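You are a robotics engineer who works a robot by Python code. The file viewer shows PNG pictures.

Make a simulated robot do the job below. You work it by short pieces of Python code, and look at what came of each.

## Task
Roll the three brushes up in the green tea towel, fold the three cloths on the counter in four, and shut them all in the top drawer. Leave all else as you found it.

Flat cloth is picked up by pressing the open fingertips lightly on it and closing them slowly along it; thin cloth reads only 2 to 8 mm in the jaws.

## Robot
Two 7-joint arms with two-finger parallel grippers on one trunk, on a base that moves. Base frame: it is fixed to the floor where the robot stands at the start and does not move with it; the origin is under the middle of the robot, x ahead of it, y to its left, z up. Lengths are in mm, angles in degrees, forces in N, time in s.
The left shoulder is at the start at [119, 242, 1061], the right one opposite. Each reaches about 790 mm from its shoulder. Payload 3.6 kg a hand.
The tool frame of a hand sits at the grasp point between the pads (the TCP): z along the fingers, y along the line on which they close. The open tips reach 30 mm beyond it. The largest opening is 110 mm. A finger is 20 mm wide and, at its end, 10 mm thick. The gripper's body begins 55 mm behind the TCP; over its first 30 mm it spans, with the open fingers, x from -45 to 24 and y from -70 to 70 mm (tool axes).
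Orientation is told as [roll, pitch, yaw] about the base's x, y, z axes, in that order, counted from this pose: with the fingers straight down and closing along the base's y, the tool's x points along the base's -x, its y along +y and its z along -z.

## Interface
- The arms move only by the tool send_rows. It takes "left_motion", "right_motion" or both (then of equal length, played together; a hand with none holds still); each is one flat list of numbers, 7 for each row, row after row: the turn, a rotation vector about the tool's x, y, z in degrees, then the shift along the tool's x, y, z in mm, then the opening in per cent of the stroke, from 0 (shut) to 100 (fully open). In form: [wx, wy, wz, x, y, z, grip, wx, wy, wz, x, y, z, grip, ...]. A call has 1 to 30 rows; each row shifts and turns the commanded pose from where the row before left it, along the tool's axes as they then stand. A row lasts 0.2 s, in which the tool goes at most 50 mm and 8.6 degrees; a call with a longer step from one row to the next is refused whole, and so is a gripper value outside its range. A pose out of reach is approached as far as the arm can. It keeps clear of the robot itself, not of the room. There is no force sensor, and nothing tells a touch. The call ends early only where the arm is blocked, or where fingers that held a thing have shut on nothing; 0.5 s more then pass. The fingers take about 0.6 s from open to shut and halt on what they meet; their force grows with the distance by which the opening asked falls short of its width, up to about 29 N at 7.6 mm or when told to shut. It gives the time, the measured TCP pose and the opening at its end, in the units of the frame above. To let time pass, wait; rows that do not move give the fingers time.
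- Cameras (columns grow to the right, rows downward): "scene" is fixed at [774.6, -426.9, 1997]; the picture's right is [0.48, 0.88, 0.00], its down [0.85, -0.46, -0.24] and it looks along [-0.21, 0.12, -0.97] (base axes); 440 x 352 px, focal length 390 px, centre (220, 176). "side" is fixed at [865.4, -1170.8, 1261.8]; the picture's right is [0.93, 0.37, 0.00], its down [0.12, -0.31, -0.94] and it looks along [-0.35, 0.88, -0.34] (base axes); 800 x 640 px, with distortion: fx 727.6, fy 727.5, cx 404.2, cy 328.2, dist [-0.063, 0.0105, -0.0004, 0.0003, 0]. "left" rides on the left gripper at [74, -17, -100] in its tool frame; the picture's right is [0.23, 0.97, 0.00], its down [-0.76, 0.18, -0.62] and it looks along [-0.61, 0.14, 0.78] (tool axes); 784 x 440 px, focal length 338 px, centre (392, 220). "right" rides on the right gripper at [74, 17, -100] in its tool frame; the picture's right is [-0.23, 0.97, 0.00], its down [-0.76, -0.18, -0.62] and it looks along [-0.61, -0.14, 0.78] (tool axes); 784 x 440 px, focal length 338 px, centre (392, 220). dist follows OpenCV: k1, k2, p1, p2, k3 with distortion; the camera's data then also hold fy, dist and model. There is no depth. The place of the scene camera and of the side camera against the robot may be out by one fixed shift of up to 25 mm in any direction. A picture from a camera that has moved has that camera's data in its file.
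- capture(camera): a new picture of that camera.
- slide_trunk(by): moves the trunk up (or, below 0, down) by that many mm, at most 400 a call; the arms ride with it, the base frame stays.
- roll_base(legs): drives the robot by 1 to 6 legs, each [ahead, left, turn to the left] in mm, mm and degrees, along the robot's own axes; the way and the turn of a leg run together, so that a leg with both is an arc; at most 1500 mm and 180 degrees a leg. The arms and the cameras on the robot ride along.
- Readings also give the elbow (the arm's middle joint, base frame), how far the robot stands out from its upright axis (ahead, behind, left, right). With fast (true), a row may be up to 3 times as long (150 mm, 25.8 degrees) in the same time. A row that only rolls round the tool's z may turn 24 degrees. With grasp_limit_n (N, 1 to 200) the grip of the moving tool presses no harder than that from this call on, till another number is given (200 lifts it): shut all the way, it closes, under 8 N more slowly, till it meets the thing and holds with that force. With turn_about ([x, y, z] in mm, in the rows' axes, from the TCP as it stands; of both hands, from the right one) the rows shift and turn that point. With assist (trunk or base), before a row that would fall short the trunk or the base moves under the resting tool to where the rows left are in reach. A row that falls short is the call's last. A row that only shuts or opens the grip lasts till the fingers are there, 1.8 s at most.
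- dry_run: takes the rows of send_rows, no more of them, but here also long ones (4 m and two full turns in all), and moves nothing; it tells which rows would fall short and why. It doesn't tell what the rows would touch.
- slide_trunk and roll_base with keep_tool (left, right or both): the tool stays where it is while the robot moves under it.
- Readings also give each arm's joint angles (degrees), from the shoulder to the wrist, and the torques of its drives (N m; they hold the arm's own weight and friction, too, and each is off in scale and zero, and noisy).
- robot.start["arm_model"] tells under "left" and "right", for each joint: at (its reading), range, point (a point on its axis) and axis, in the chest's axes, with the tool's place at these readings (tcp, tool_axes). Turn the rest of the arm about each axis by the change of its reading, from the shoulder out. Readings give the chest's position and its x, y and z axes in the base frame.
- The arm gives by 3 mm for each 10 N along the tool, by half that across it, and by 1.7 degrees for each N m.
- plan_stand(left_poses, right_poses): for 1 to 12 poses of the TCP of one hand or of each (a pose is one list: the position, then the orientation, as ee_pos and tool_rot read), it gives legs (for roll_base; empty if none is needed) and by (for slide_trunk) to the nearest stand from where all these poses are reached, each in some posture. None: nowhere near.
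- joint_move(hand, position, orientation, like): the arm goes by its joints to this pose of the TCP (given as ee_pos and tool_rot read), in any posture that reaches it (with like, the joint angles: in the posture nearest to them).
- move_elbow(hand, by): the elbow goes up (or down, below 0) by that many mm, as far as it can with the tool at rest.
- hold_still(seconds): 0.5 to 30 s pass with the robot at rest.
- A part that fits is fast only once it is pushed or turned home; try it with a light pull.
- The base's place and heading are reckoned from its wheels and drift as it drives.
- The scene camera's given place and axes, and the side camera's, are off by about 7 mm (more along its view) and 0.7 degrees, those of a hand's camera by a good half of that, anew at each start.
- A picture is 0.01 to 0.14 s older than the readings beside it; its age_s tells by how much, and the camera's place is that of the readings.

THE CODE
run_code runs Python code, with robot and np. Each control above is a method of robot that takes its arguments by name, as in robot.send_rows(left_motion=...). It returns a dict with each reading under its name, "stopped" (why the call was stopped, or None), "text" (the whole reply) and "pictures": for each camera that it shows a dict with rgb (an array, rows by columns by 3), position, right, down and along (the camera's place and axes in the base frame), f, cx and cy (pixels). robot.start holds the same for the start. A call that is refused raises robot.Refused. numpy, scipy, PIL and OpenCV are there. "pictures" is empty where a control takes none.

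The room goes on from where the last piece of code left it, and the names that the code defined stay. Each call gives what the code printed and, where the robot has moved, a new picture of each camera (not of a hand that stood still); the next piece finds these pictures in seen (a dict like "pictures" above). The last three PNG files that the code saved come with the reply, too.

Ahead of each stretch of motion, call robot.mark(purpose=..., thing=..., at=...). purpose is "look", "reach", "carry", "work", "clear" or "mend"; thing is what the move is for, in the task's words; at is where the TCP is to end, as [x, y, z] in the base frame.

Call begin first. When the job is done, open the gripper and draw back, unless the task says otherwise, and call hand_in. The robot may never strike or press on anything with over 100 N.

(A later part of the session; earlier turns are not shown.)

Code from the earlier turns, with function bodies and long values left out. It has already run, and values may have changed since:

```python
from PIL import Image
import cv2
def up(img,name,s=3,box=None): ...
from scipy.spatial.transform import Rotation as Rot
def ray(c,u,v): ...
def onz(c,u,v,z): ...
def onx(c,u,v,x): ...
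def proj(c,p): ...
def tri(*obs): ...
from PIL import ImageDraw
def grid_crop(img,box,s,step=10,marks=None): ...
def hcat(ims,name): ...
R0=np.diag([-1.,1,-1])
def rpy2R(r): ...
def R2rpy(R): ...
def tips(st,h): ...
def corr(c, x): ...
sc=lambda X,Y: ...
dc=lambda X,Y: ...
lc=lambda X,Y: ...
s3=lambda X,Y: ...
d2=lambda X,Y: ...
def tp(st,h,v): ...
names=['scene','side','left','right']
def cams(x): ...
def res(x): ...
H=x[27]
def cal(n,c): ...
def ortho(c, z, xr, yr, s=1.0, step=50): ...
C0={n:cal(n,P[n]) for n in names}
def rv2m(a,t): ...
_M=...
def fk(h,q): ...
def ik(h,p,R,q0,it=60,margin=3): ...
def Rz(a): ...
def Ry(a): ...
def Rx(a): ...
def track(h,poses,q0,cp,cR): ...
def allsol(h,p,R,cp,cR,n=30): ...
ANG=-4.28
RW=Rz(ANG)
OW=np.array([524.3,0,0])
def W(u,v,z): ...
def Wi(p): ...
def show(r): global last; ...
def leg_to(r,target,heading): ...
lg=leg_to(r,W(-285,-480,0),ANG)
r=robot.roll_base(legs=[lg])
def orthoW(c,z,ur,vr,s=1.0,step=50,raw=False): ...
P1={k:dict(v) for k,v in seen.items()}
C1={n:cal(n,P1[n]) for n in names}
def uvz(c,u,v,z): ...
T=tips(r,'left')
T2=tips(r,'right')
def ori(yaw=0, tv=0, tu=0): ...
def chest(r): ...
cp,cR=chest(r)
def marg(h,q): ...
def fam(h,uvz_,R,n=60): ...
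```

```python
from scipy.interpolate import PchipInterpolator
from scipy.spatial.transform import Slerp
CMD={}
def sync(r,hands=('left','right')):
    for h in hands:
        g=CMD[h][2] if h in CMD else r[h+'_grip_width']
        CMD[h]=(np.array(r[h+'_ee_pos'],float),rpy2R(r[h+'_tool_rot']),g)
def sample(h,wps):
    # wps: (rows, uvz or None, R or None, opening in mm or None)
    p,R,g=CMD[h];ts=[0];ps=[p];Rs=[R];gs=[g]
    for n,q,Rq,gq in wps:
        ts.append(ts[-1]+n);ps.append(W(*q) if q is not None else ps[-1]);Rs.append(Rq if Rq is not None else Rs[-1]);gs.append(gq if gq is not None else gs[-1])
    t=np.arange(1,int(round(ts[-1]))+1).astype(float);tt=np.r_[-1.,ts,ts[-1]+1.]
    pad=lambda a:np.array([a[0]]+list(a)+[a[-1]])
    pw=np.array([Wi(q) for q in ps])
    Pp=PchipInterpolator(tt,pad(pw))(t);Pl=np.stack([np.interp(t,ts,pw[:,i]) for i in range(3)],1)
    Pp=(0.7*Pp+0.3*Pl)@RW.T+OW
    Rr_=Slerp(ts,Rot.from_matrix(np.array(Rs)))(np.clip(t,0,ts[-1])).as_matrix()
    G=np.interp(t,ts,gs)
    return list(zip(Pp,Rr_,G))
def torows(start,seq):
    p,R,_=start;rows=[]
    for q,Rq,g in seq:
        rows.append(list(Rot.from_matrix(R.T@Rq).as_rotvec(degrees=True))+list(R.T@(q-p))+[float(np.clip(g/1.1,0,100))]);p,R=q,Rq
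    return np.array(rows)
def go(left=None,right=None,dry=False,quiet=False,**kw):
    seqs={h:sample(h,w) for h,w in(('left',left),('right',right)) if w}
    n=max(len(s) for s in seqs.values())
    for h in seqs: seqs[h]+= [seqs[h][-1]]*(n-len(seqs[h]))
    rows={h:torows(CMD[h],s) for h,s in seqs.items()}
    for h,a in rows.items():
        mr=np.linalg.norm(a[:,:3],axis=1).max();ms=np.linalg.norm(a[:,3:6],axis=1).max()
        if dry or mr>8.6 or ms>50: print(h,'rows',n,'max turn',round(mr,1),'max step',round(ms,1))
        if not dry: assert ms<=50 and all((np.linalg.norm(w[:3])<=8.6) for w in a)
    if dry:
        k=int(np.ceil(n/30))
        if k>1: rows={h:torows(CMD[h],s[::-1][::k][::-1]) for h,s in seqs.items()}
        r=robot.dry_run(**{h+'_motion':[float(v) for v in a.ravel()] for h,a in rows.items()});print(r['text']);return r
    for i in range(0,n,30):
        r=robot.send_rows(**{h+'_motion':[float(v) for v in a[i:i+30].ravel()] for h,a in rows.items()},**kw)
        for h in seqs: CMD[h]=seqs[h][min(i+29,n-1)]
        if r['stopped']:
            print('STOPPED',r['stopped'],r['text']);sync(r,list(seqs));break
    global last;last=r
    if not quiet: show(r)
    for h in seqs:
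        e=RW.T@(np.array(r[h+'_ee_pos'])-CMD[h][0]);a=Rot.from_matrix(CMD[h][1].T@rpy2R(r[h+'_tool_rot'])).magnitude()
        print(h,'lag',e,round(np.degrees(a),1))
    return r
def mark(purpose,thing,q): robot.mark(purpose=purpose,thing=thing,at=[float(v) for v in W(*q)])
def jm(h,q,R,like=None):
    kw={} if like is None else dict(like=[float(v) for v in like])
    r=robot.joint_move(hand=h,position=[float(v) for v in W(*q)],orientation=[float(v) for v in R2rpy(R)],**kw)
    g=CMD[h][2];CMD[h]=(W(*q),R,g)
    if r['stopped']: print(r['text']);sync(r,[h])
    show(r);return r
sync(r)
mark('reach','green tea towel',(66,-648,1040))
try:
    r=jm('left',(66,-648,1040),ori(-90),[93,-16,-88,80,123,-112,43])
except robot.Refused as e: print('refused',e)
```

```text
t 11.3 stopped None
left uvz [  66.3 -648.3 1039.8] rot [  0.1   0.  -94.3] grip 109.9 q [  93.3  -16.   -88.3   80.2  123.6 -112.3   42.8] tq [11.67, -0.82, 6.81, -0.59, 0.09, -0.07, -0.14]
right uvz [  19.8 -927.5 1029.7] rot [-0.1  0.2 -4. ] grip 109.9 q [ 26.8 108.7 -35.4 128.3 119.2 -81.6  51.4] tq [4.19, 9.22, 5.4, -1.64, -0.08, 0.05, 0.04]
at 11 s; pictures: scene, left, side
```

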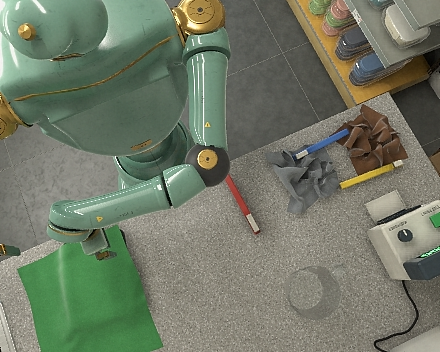

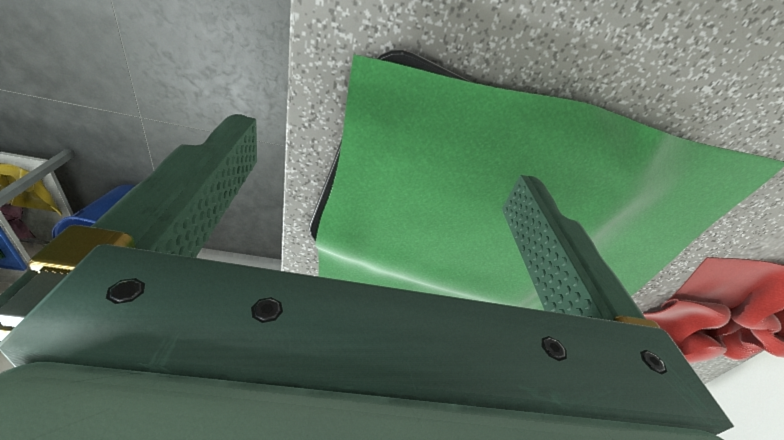

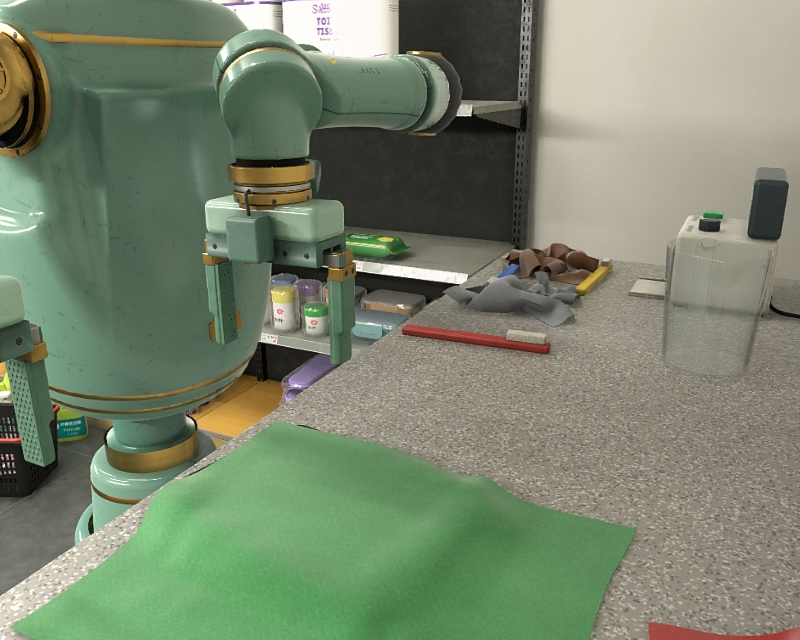

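```python
def CS(): return {n:cal(n,seen[n]) for n in seen}
def triW(*o):
    p,e=tri(*o);return Wi(p),e
C2=CS();st2=r
a=grid_crop(seen['left']['rgb'],(290,30,490,130),5);b=grid_crop(seen['side']['rgb'],(240,400,340,450),6)
hcat([a,b],'a.png')
print(triW((C2['left'],354.5,55),(C2['side'],274,421.5),(C0['scene'],*s3(353,675))))
print(triW((C2['left'],354.5,55),(C2['side'],274,421.5)))
print('c2',triW((C2['left'],783,161),(C2['side'],635.5,528.5),(C1['left'],286,195)))
print('red corner',triW((C2['left'],706,258),(C2['side'],649,623)))
orthoW(C2['left'],924,(0,250),(-850,-570),4,25).save('b.png')
hcat([grid_crop(seen['side']['rgb'],(190,300,380,380),7,marks=proj(C2['side'],tips(r,'left')))],'c.png')
```

```text
(array([  41.2, -629.6,  925.1]), [0.8, 0.9, 1.6])
(array([  40.8, -630.2,  925.5]), [0.1, 0.1])
c2 (array([ 379.2, -635.4,  904.6]), [3.1, 2.4, 0.8])
red corner (array([ 404.1, -738.5,  904.9]), [2.5, 2.5])
at 11 s; pictures: a.png, b.png, c.png
```

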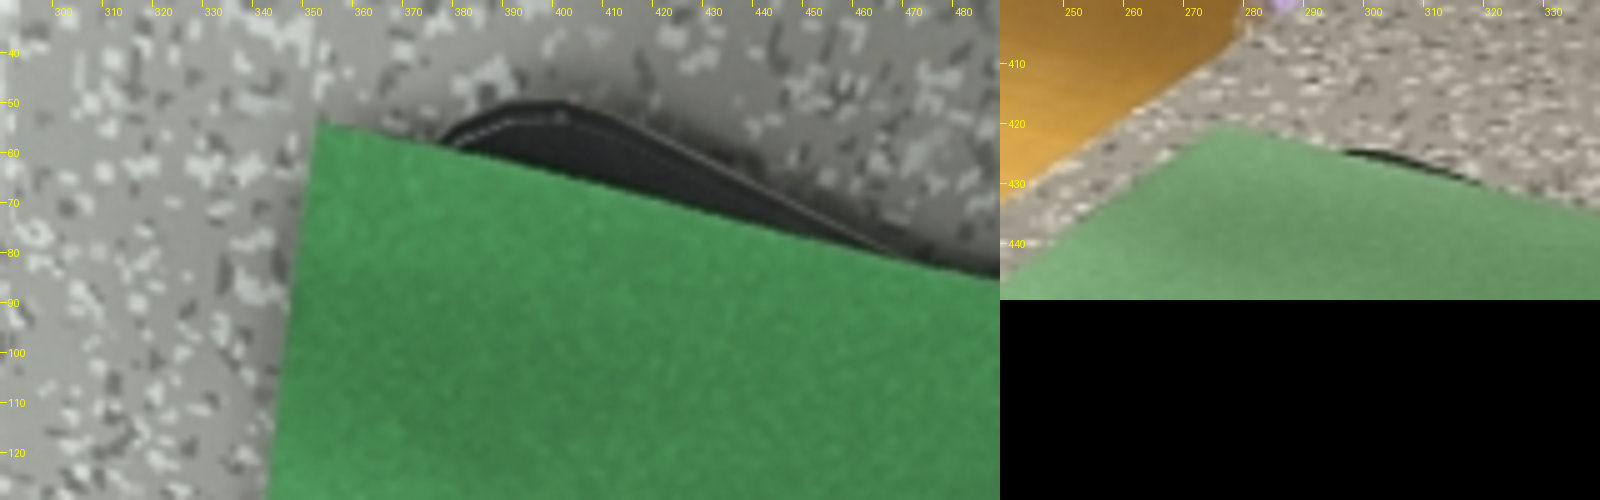

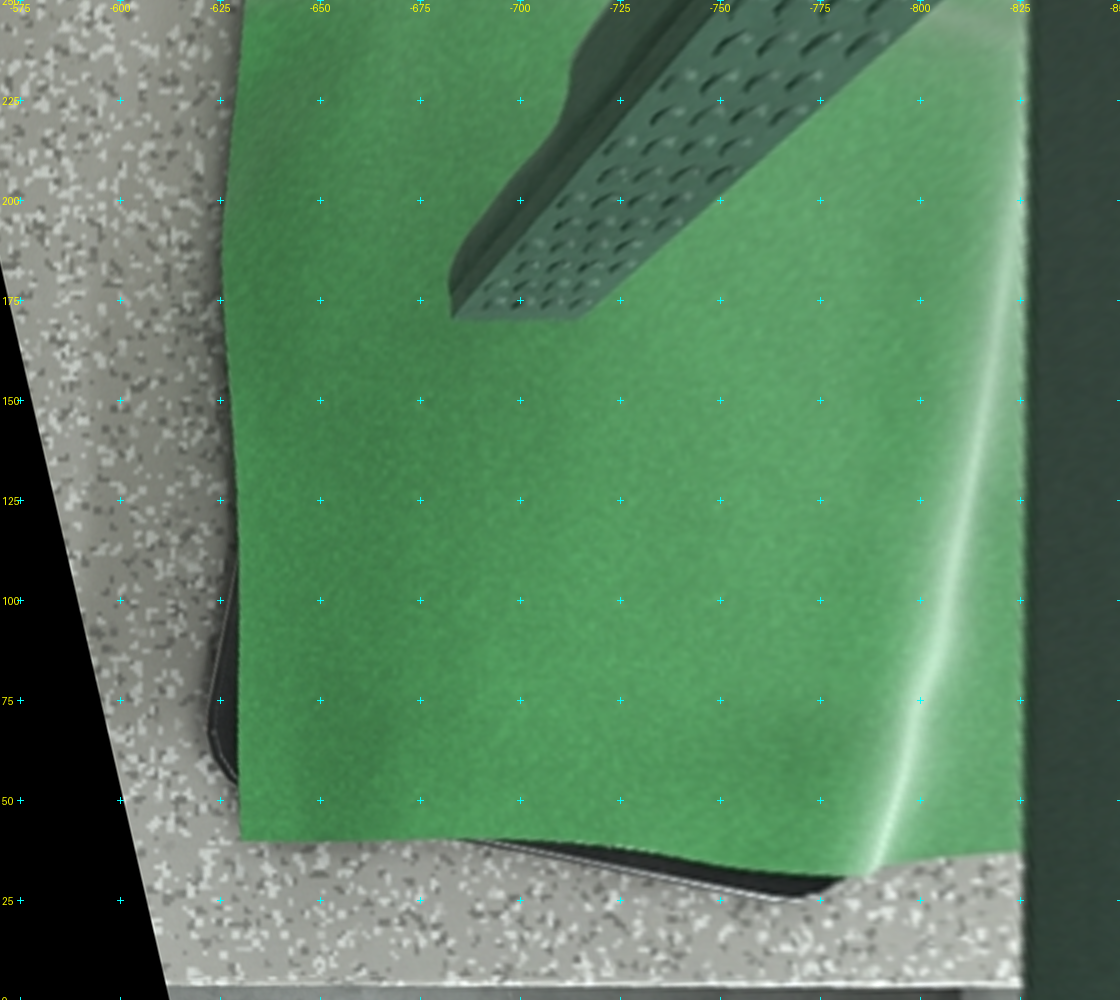

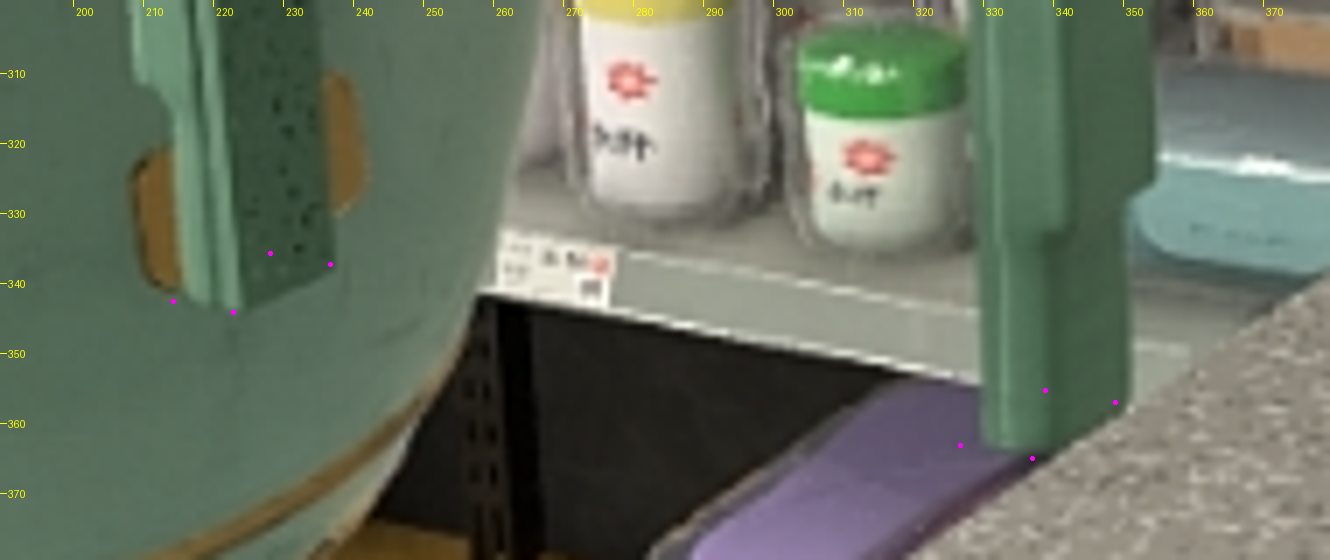

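```python
def force(r0,r1,h):
    cp,cR=chest(r1);q=np.array(r1[h+'_joint angles']);pp,RR,pts,axs=fk(h,q)
    J=np.cross(axs,pp-pts)@cR.T/1000
    dt=np.array(r1[h+'_joint torques'])-np.array(r0[h+'_joint torques'])
    w=np.array([1,1,1,1,3,3,3.])
    F=-np.linalg.lstsq(J*w[:,None],dt*w,rcond=None)[0]
    return RW.T@F, round(float(-(J[:,2]*w)@(dt*w)/((J[:,2]*w)@(J[:,2]*w))),1)
mark('reach','green tea towel',(91,-660,939))
Lw=[(8,(91,-660,990),None,42),(5,(91,-660,952),None,42)]
Rw=[(11,(84,-900,965),ori(90),42),(2,(84,-900,946),None,42)]
go(Lw,Rw,dry=True)
r=go(Lw,Rw);rA=r
```

```text
left rows 13 max turn 0.0 max step 9.3
right rows 13 max turn 8.2 max step 10.8
every row is in reach
t 14.3 stopped None
left uvz [  91.3 -660.4  955.5] rot [ -0.3   0.2 -94.3] grip 42.1 q [  82.2  -19.3  -92.2   68.   110.8 -106.1   31.3] tq [9.2, -2.13, 3.64, 0.24, 0.22, -0.01, -0.1]
right uvz [  83.3 -899.2  946.2] rot [ 0.1  0.1 85.7] grip 42.1 q [  24.2   77.2  -29.3  116.7  107.  -104.2  -24.8] tq [6.74, 9.96, 6.46, 2.34, -0.03, 0.09, 0.02]
left lag [ 0.3 -0.4  3.5] 0.4
right lag [-0.7  0.8  0.2] 0.1
at 14 s; pictures: scene, right, left, side
```

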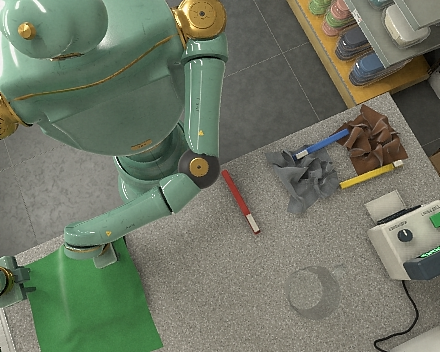

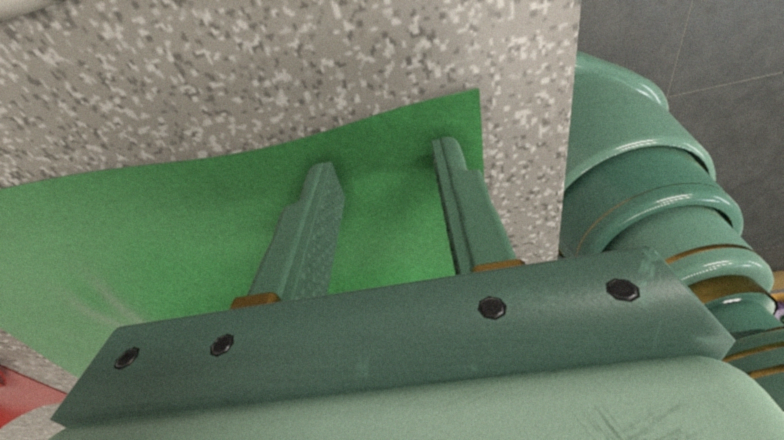

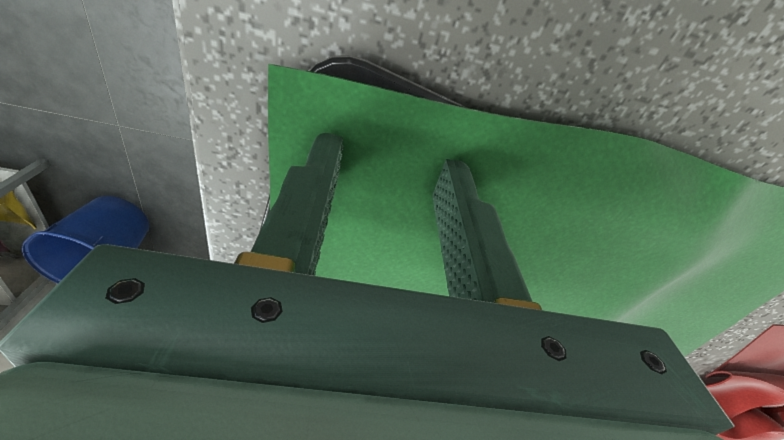

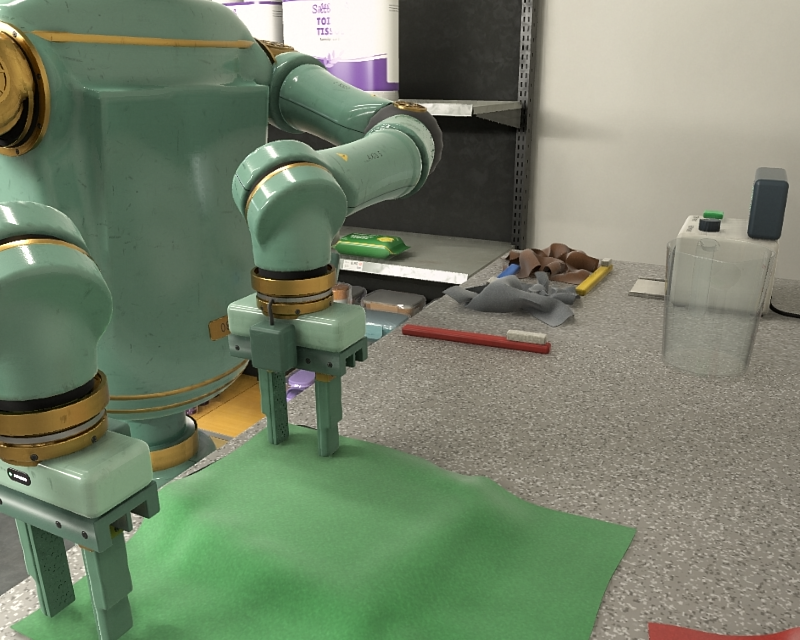

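```python
r=go([(3,(91,-660,953.5),None,42)],[(3,(84,-900,935),None,42)])
print(force(rA,r,'left'),force(rA,r,'right'))
```

```text
t 15.3 stopped None
left uvz [  91.  -660.2  955.6] rot [ -0.2   0.1 -94.3] grip 42.1 q [  82.2  -19.4  -92.2   67.8  110.7 -106.    31.2] tq [10.27, -1.98, 4.35, 0.74, 0.22, -0.03, -0.1]
right uvz [  83.9 -899.4  941. ] rot [ 0.1  0.2 85.6] grip 42.1 q [  23.9   76.5  -29.6  116.1  105.9 -103.9  -25.2] tq [4.39, 7.73, 3.05, 0.67, -0.17, 0.16, 0.03]
left lag [ 0.  -0.2  2.1] 0.2
right lag [-0.1  0.6  6. ] 0.3
(array([ 0.1, -0.6, -3.2]), -2.9) (array([-2.2,  0.2, 12. ]), 10.5)
at 15 s; pictures: scene, right, side
```

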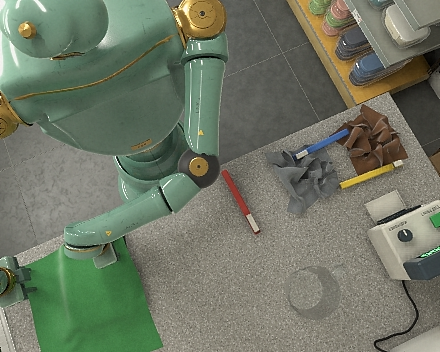

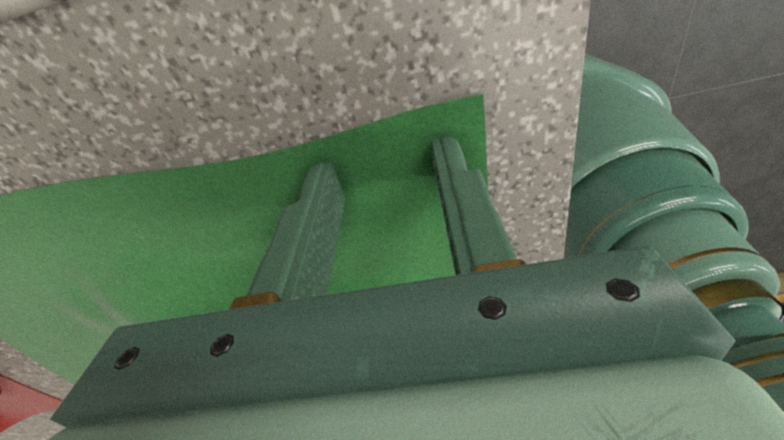

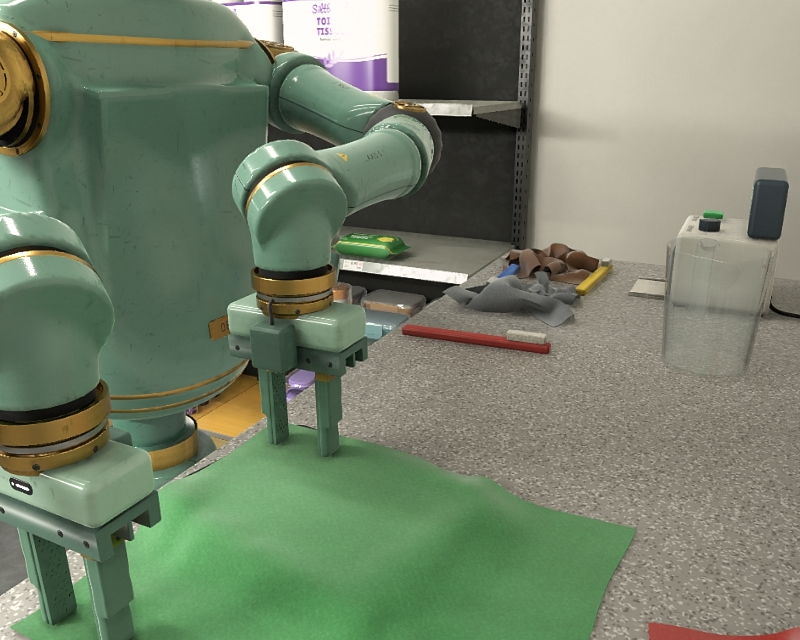

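```python
r=go([(1,None,None,42),(7,None,None,0),(2,None,None,0)],[(1,(84,-900,938.5),None,42),(7,None,None,0),(2,None,None,0)])
```

```text
t 18.7 stopped None
left uvz [  91.  -660.3  955.6] rot [  0.1   0.1 -94.5] grip 2.4 q [  82.2  -19.2  -92.3   68.3  110.4 -105.9   31.4] tq [10.47, -1.79, 4.32, 0.19, -0.01, -0.25, -0.16]
right uvz [  83.7 -899.2  941.1] rot [-0.2  0.3 85.7] grip 2.4 q [  23.7   76.8  -29.5  116.5  105.6 -103.3  -25.2] tq [5.59, 8.84, 5.07, 1.17, -0.18, 0.07, 0.0]
left lag [ 0.  -0.3  2.1] 0.3
right lag [-0.3  0.8  2.6] 0.4
at 19 s; pictures: scene, right, left, side
```

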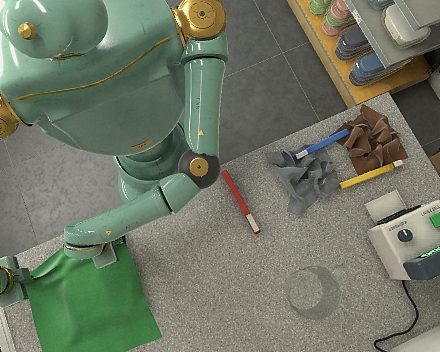

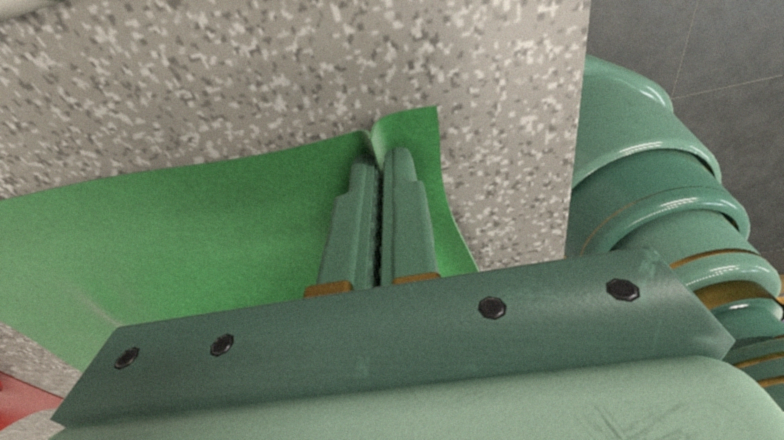

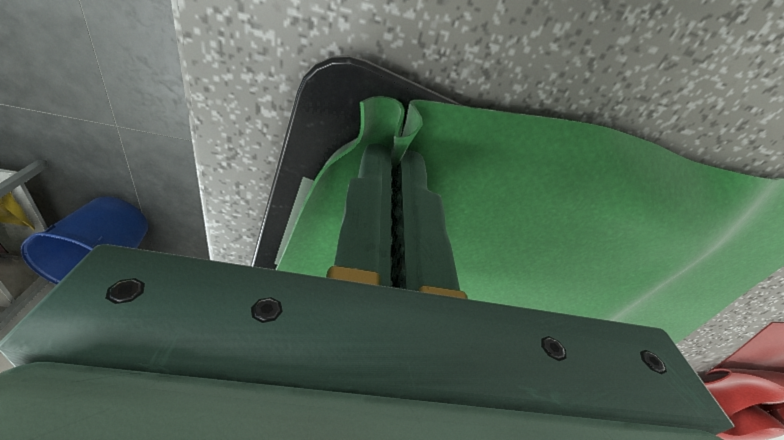

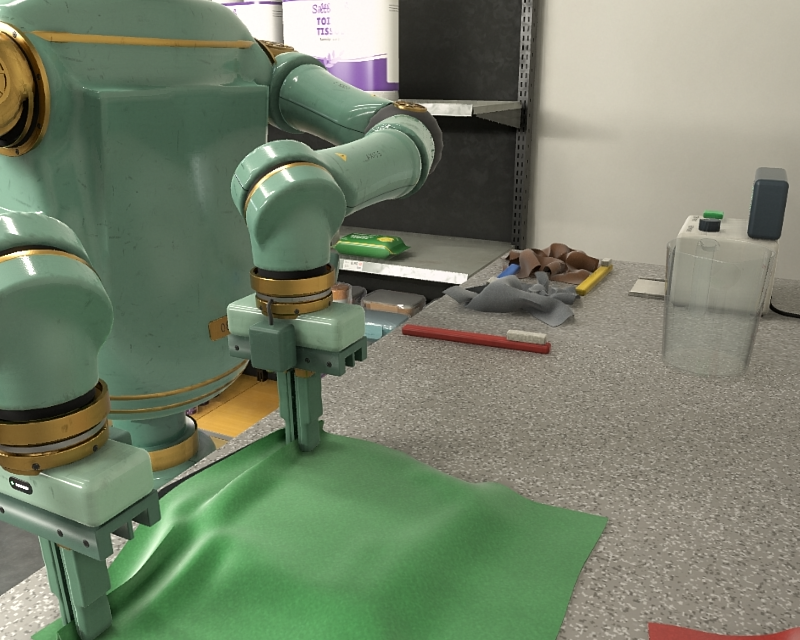

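```python
mark('carry','green tea towel',(85,-345,942))
Lw=[(3,(92,-660,985),None,0),(6,(175,-652,1120),ori(-90,-12),0),(6,(290,-600,1245),ori(-90,-26),0),(10,(355,-346,1255),ori(-90,-32),0),(2,None,None,0)]
Rw=[(3,(87,-901,980),None,0),(6,(175,-895,1120),ori(90,-12),0),(6,(290,-843,1245),ori(90,-26),0),(10,(355,-590,1255),ori(90,-32),0),(2,None,None,0)]
d=go(Lw,Rw,dry=True)
if 'every row is in reach' in d['text']: r=go(Lw,Rw)
```

```text
left rows 27 max turn 2.3 max step 33.8
right rows 27 max turn 2.3 max step 33.8
every row is in reach
t 25.2 stopped None
left uvz [ 355.1 -346.5 1254.5] rot [ 31.8   0.2 -94.3] grip 2.4 q [ 105.7   20.9  -69.7   71.3  104.7 -115.4   -6. ] tq [16.73, 1.17, 6.34, -0.34, -0.51, -0.19, -0.21]
right uvz [ 354.6 -589.2 1255.5] rot [-31.9   0.2  85.6] grip 2.4 q [  96.3   10.1  -50.5   68.3   95.3 -131.6   -0.6] tq [17.02, 1.22, 5.06, 2.71, -0.53, -0.23, 0.01]
left lag [ 0.1 -0.5 -0.5] 0.3
right lag [-0.4  0.8  0.5] 0.3
at 26 s; pictures: scene, right, left, side
```

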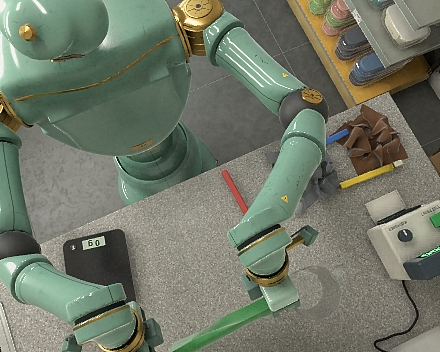

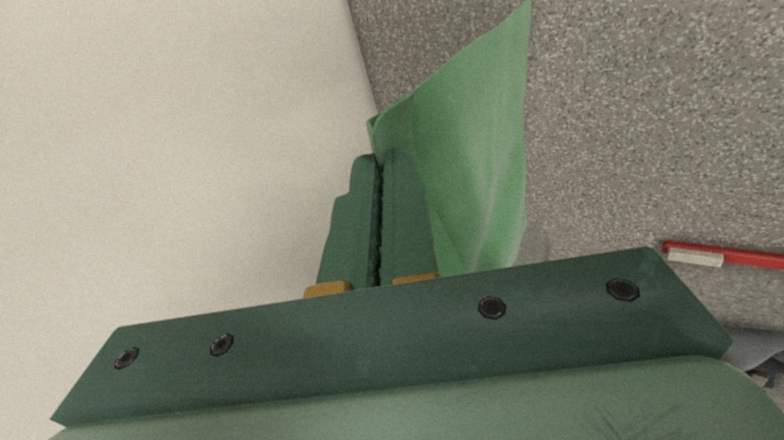

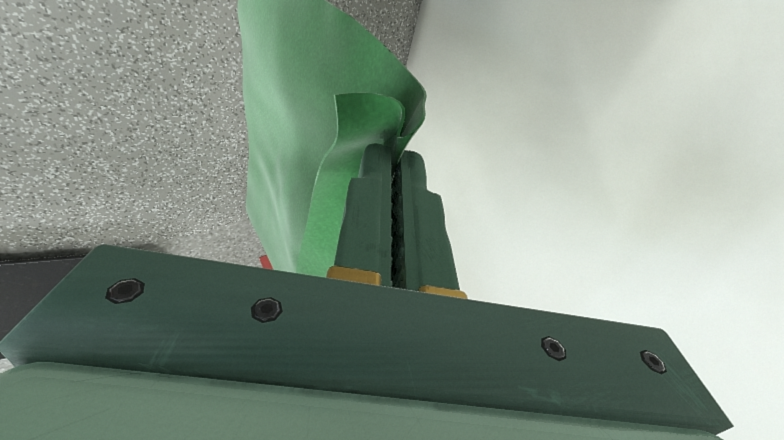

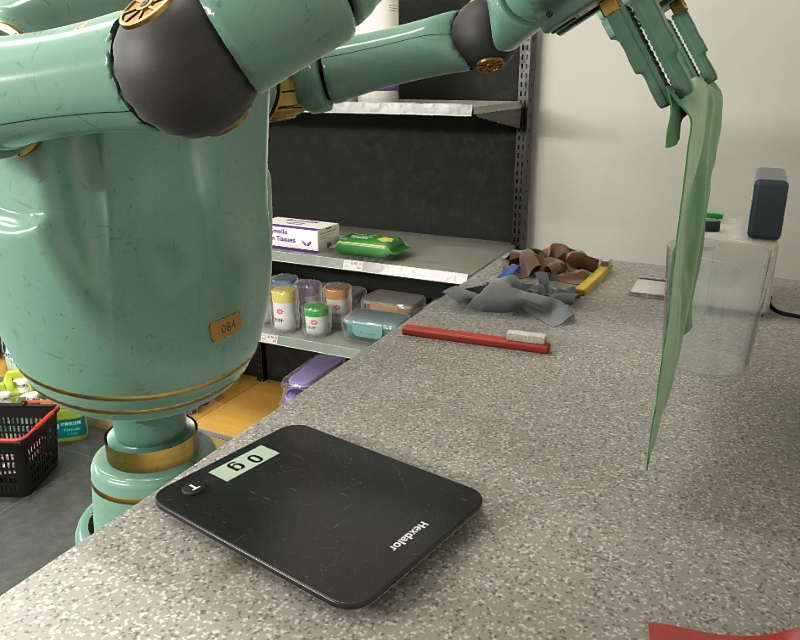

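```python
def onv(c,a,b,v):
    o,d=ray(c,a,b);o=Wi(o);d=RW.T@d;return o+d*(v-o[1])/d[1]
def onu(c,a,b,u):
    o,d=ray(c,a,b);o=Wi(o);d=RW.T@d;return o+d*(u-o[0])/d[0]
C=CS()
print(onv(C['side'],647,470,-615),triW((C['side'],647,470),(C['right'],530,-3)))
print('stub',onv(C['side'],668,147,-612))
print('scale corners',[uvz(C['side'],a,b,922) for a,b in((300,425),(482,497),(350,603),(156,497))])
def tipto(q,R):  # TCP (uvz) for the fingertips' middle at q
    return np.array(q,float)-RW.T@R@np.array([0,0,30.])
print(Wi(tp(r,'left',[0,0,30])),Wi(tp(r,'right',[0,0,30])))
```

```text
[ 381.6 -615.   948.3] (array([ 383.3, -602. ,  942.3]), [3.0, 3.0])
stub [ 370.8 -612.  1192.5]
scale corners [array([  63.4, -619.9,  922. ]), array([ 264.5, -664.8,  922. ]), array([ 231. , -817.2,  922. ]), array([  29.1, -776.9,  922. ])]
[ 371.  -346.4 1229. ] [ 370.4 -589.3 1230. ]
at 26 s; pictures: none, as the robot has not moved
```

```python
def tipwp(n,q,yaw,tv=0,tu=0,g=None):
    R=ori(yaw,tv,tu);return (n,tipto(q,R),R,g)
path=[(3,(362,1190),-30),(4,(300,1140),-20),(6,(200,1055),0),(7,(95,958),24)]
Lw=[tipwp(n,(u,-347,z),-90,t) for n,(u,z),t in path]
Rw=[tipwp(n,(u,-593,z+2),90,t) for n,(u,z),t in path]
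d=go(Lw,Rw,dry=True)
if 'every row is in reach' in d['text']: r=go(Lw,Rw)
```

```text
left rows 20 max turn 3.4 max step 23.9
right rows 20 max turn 3.4 max step 23.9
every row is in reach
t 30.0 stopped None
left uvz [ 107.3 -347.1  986. ] rot [-23.9  -0.2 -94. ] grip 2.4 q [  86.5   34.3  -90.7  101.3  141.8 -116.1   16.3] tq [13.74, 0.28, 6.81, -0.11, 0.31, -0.27, -0.19]
right uvz [ 106.5 -592.8  988.3] rot [23.8  0.1 85.6] grip 2.4 q [  74.7   27.7  -74.9   99.3  144.2 -133.8   32.2] tq [13.6, 1.28, 6.33, 2.26, 0.31, 0.02, -0.03]
left lag [ 0.1 -0.1  0.6] 0.4
right lag [-0.7  0.2  0.9] 0.3
at 30 s; pictures: scene, right, left, side
```

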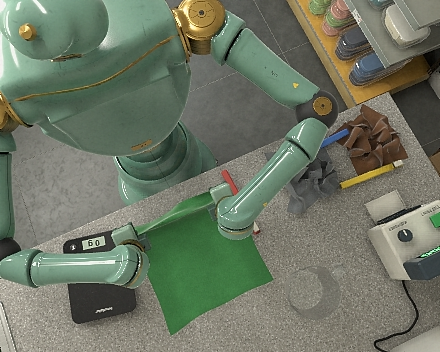

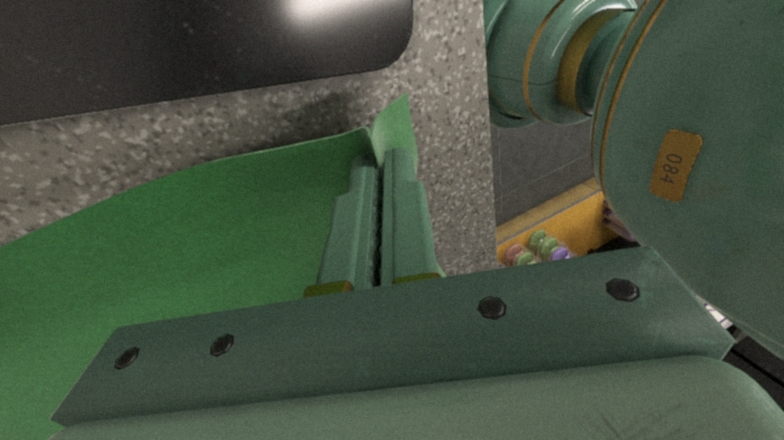

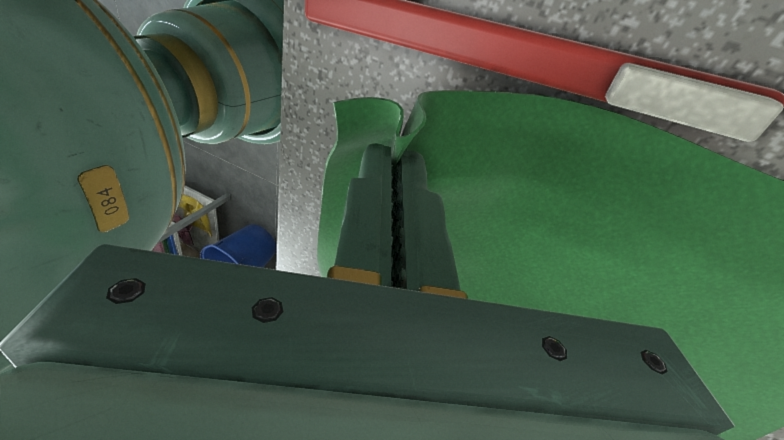

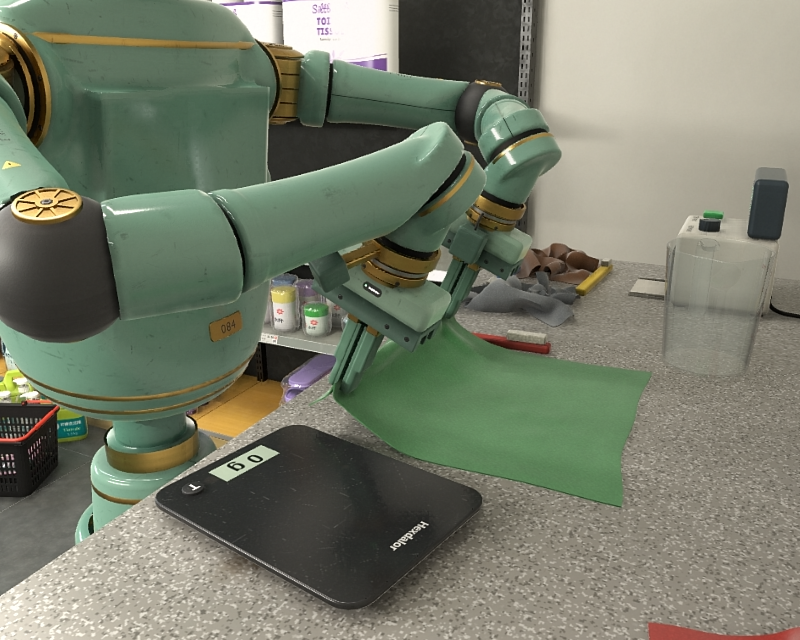

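```python
Lw=[tipwp(3,(92,-347,925),-90,12),tipwp(3,(84,-347,909),-90,0),tipwp(4,(62,-347,909),-90,0,g=44),(1,None,None,44)]
Rw=[tipwp(3,(92,-593,927),90,12),tipwp(3,(84,-593,911),90,0),tipwp(4,(62,-593,911),90,0,g=44),(1,None,None,44)]
r=go(Lw,Rw)
mark('clear','green tea towel',(62,-347,1010))
r=go([(5,(75,-335,1030),None,44)],[(5,(62,-640,1030),None,44)])
```

```text
t 33.5 stopped None
left uvz [  61.2 -347.6  939.5] rot [ -0.1   0.1 -94. ] grip 43.5 q [  77.5   40.8  -91.8  126.9  104.  -105.9   30.5] tq [11.14, 0.54, 6.01, 1.01, 0.07, -0.09, -0.09]
right uvz [  60.6 -592.6  941.9] rot [-0.2  0.  85.6] grip 44.3 q [  60.7   32.6  -73.5  124.8  109.5 -129.2   41.3] tq [10.87, 0.76, 5.45, 3.22, 0.14, 0.02, -0.01]
left lag [-0.8 -0.6  0.5] 0.3
right lag [-1.4  0.4  0.9] 0.2
t 35.1 stopped None
left uvz [  74.3 -335.  1030.9] rot [ -0.1   0.  -94. ] grip 43.5 q [  91.5   43.6  -87.6  129.   123.4 -111.7   32. ] tq [10.9, 0.02, 6.31, -0.21, -0.01, 0.01, -0.15]
right uvz [  61.2 -639.8 1031.2] rot [-0.1  0.1 85.5] grip 44.3 q [  75.7   42.3  -70.5  132.1  129.8 -131.    44.2] tq [11.45, 0.98, 5.44, 1.01, 0.08, -0.02, 0.06]
left lag [-0.7  0.   0.9] 0.3
right lag [-0.8  0.2  1.2] 0.3
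at 35 s; pictures: scene, right, left, side
```

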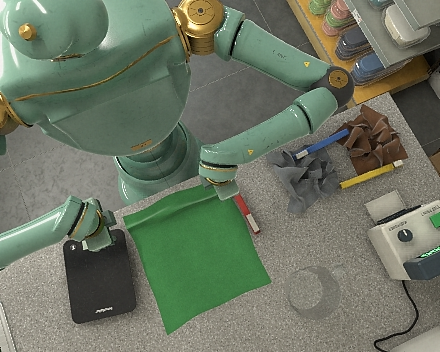

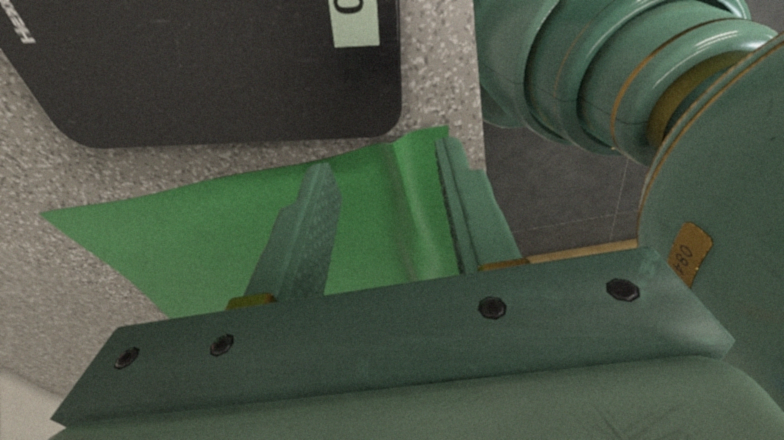

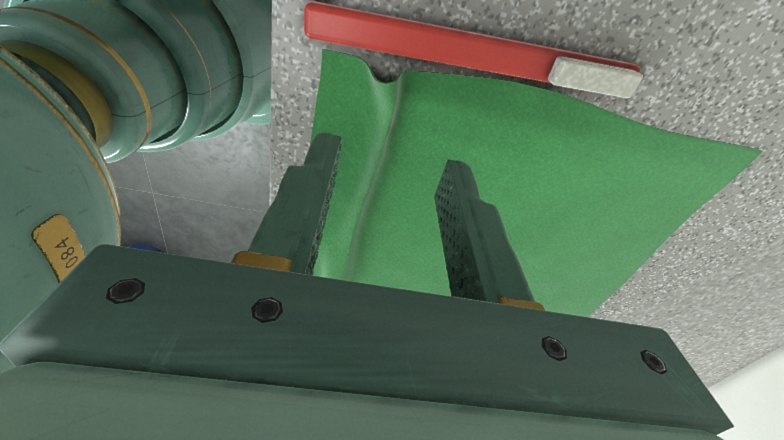

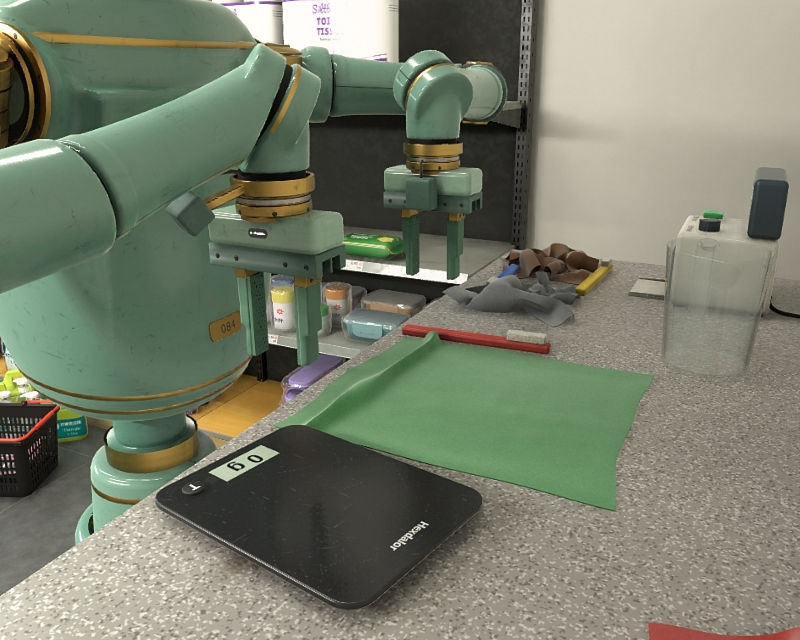

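```python
C=CS()
orthoW(C['scene'],908,(-20,420),(-680,260),1.65).save('a.png')
orthoW(C['left'],908,(0,400),(-640,-260),2.6).save('b.png')
hcat([orthoW(C0['left'],917,(0,260),(-220,220),3.3,25)],'c.png')
print('red ends',uvz(C['left'],307,20,916),uvz(C['left'],640,82,916), Wi([522.7,-302.2,916]))
```

```text
red ends [  20.2 -305.8  916. ] [ 217.3 -292.6  916. ] [  21.  -301.5  916. ]
at 35 s; pictures: a.png, b.png, c.png
```

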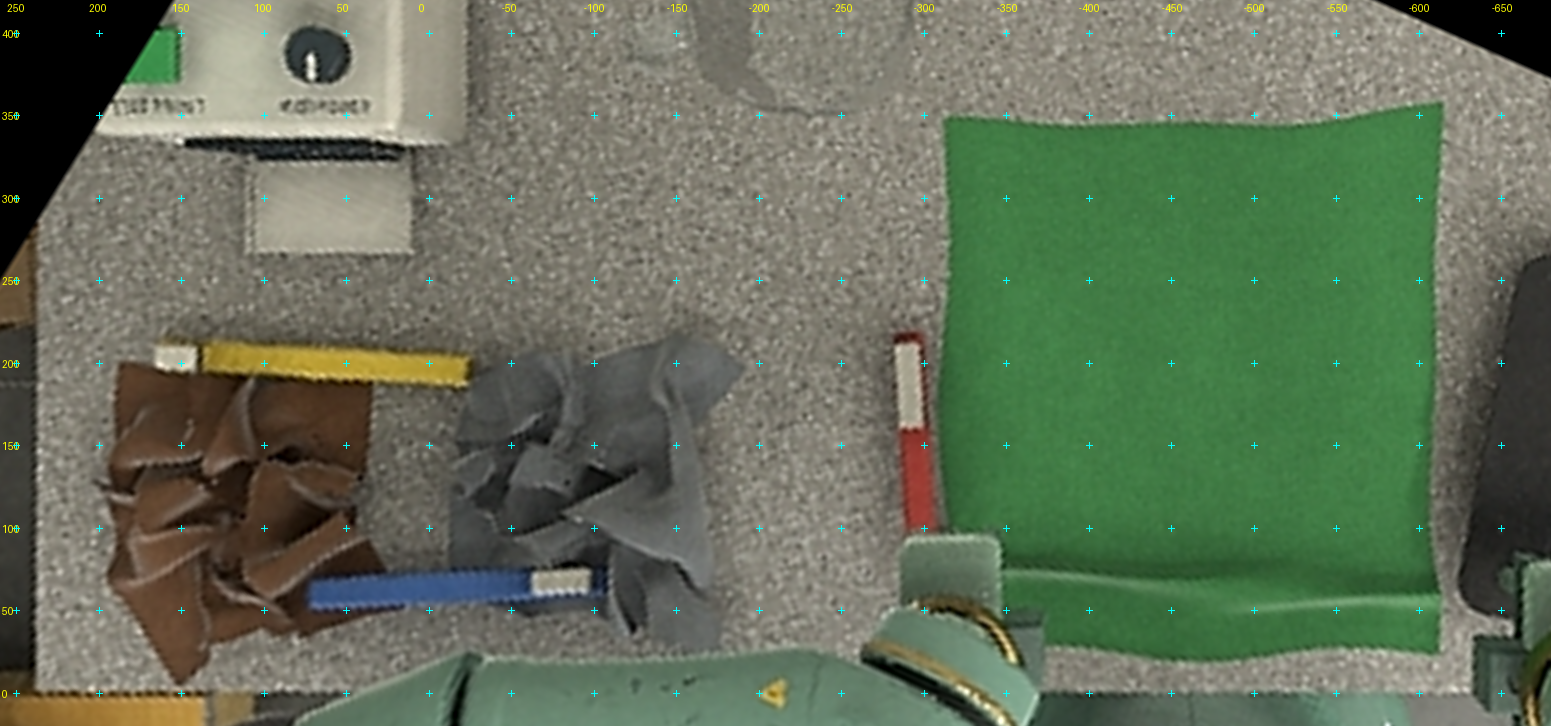

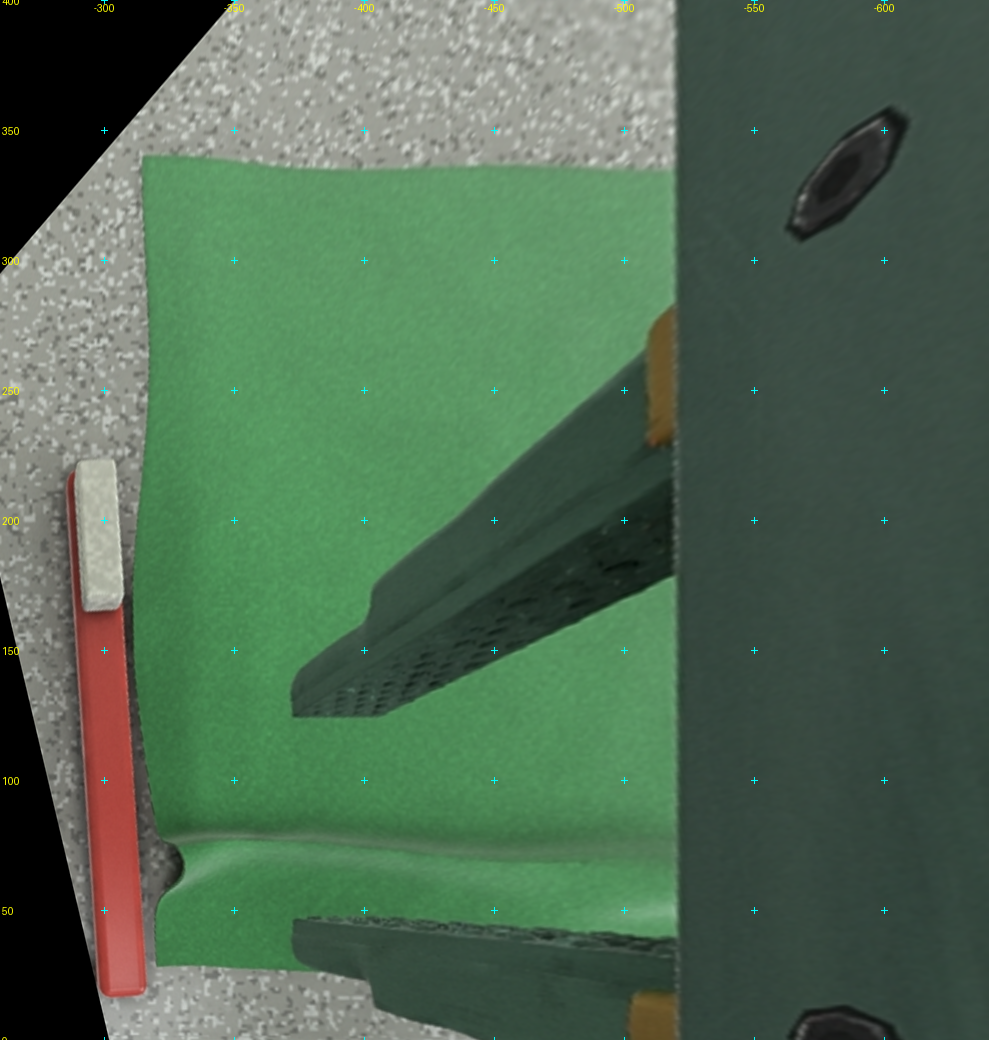

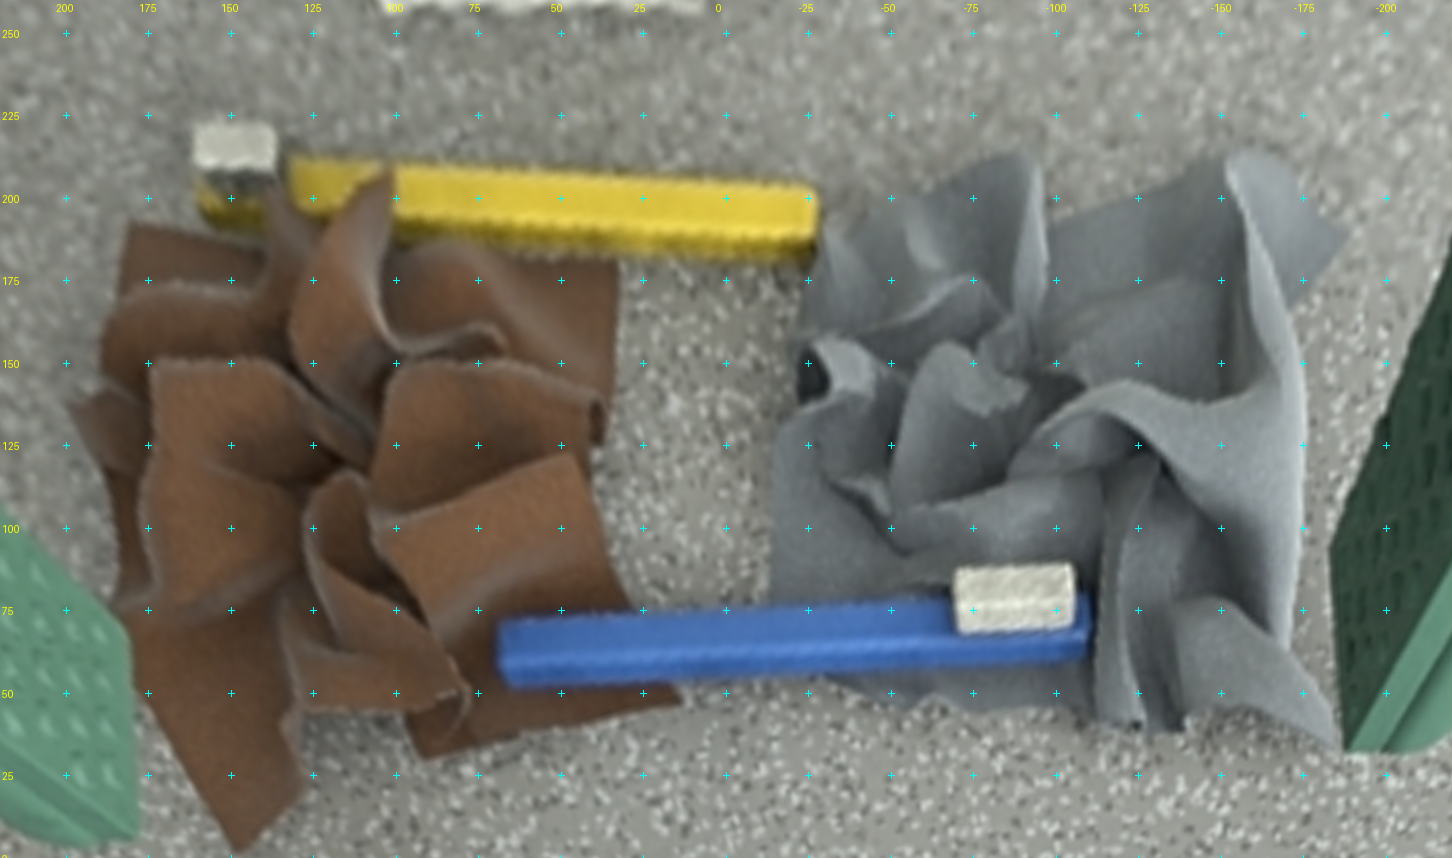

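```python
mark('reach','red brush',(122,-298,940))
Lw=[(11,(120,-298,975),ori(3.8),34),(2,(122,-298,962),None,34)]
d=go(Lw,dry=True)
if 'every row is in reach' in d['text']: r=go(Lw)
C=CS();im=orthoW(C['left'],916,(60,240),(-380,-220),5,20);im.save('a.png')
```

```text
left rows 13 max turn 8.5 max step 9.1
every row is in reach
t 38.0 stopped None
left uvz [ 121.3 -298.1  962. ] rot [ 0.1  0.1 -0.5] grip 34.6 q [ 90.7  46.7 -99.5 118.3 109.4 -96.1 105.6] tq [11.5, 0.61, 6.84, 0.39, 0.01, 0.0, -0.22]
right uvz [  61.3 -639.7 1031. ] rot [-0.1  0.1 85.5] grip 44.3 q [  75.7   42.3  -70.5  132.1  129.8 -131.    44.2] tq [11.21, 1.33, 5.68, 1.26, 0.04, 0.02, -0.01]
left lag [-0.7 -0.1  0. ] 0.1
at 38 s; pictures: scene, left, side, a.png
```

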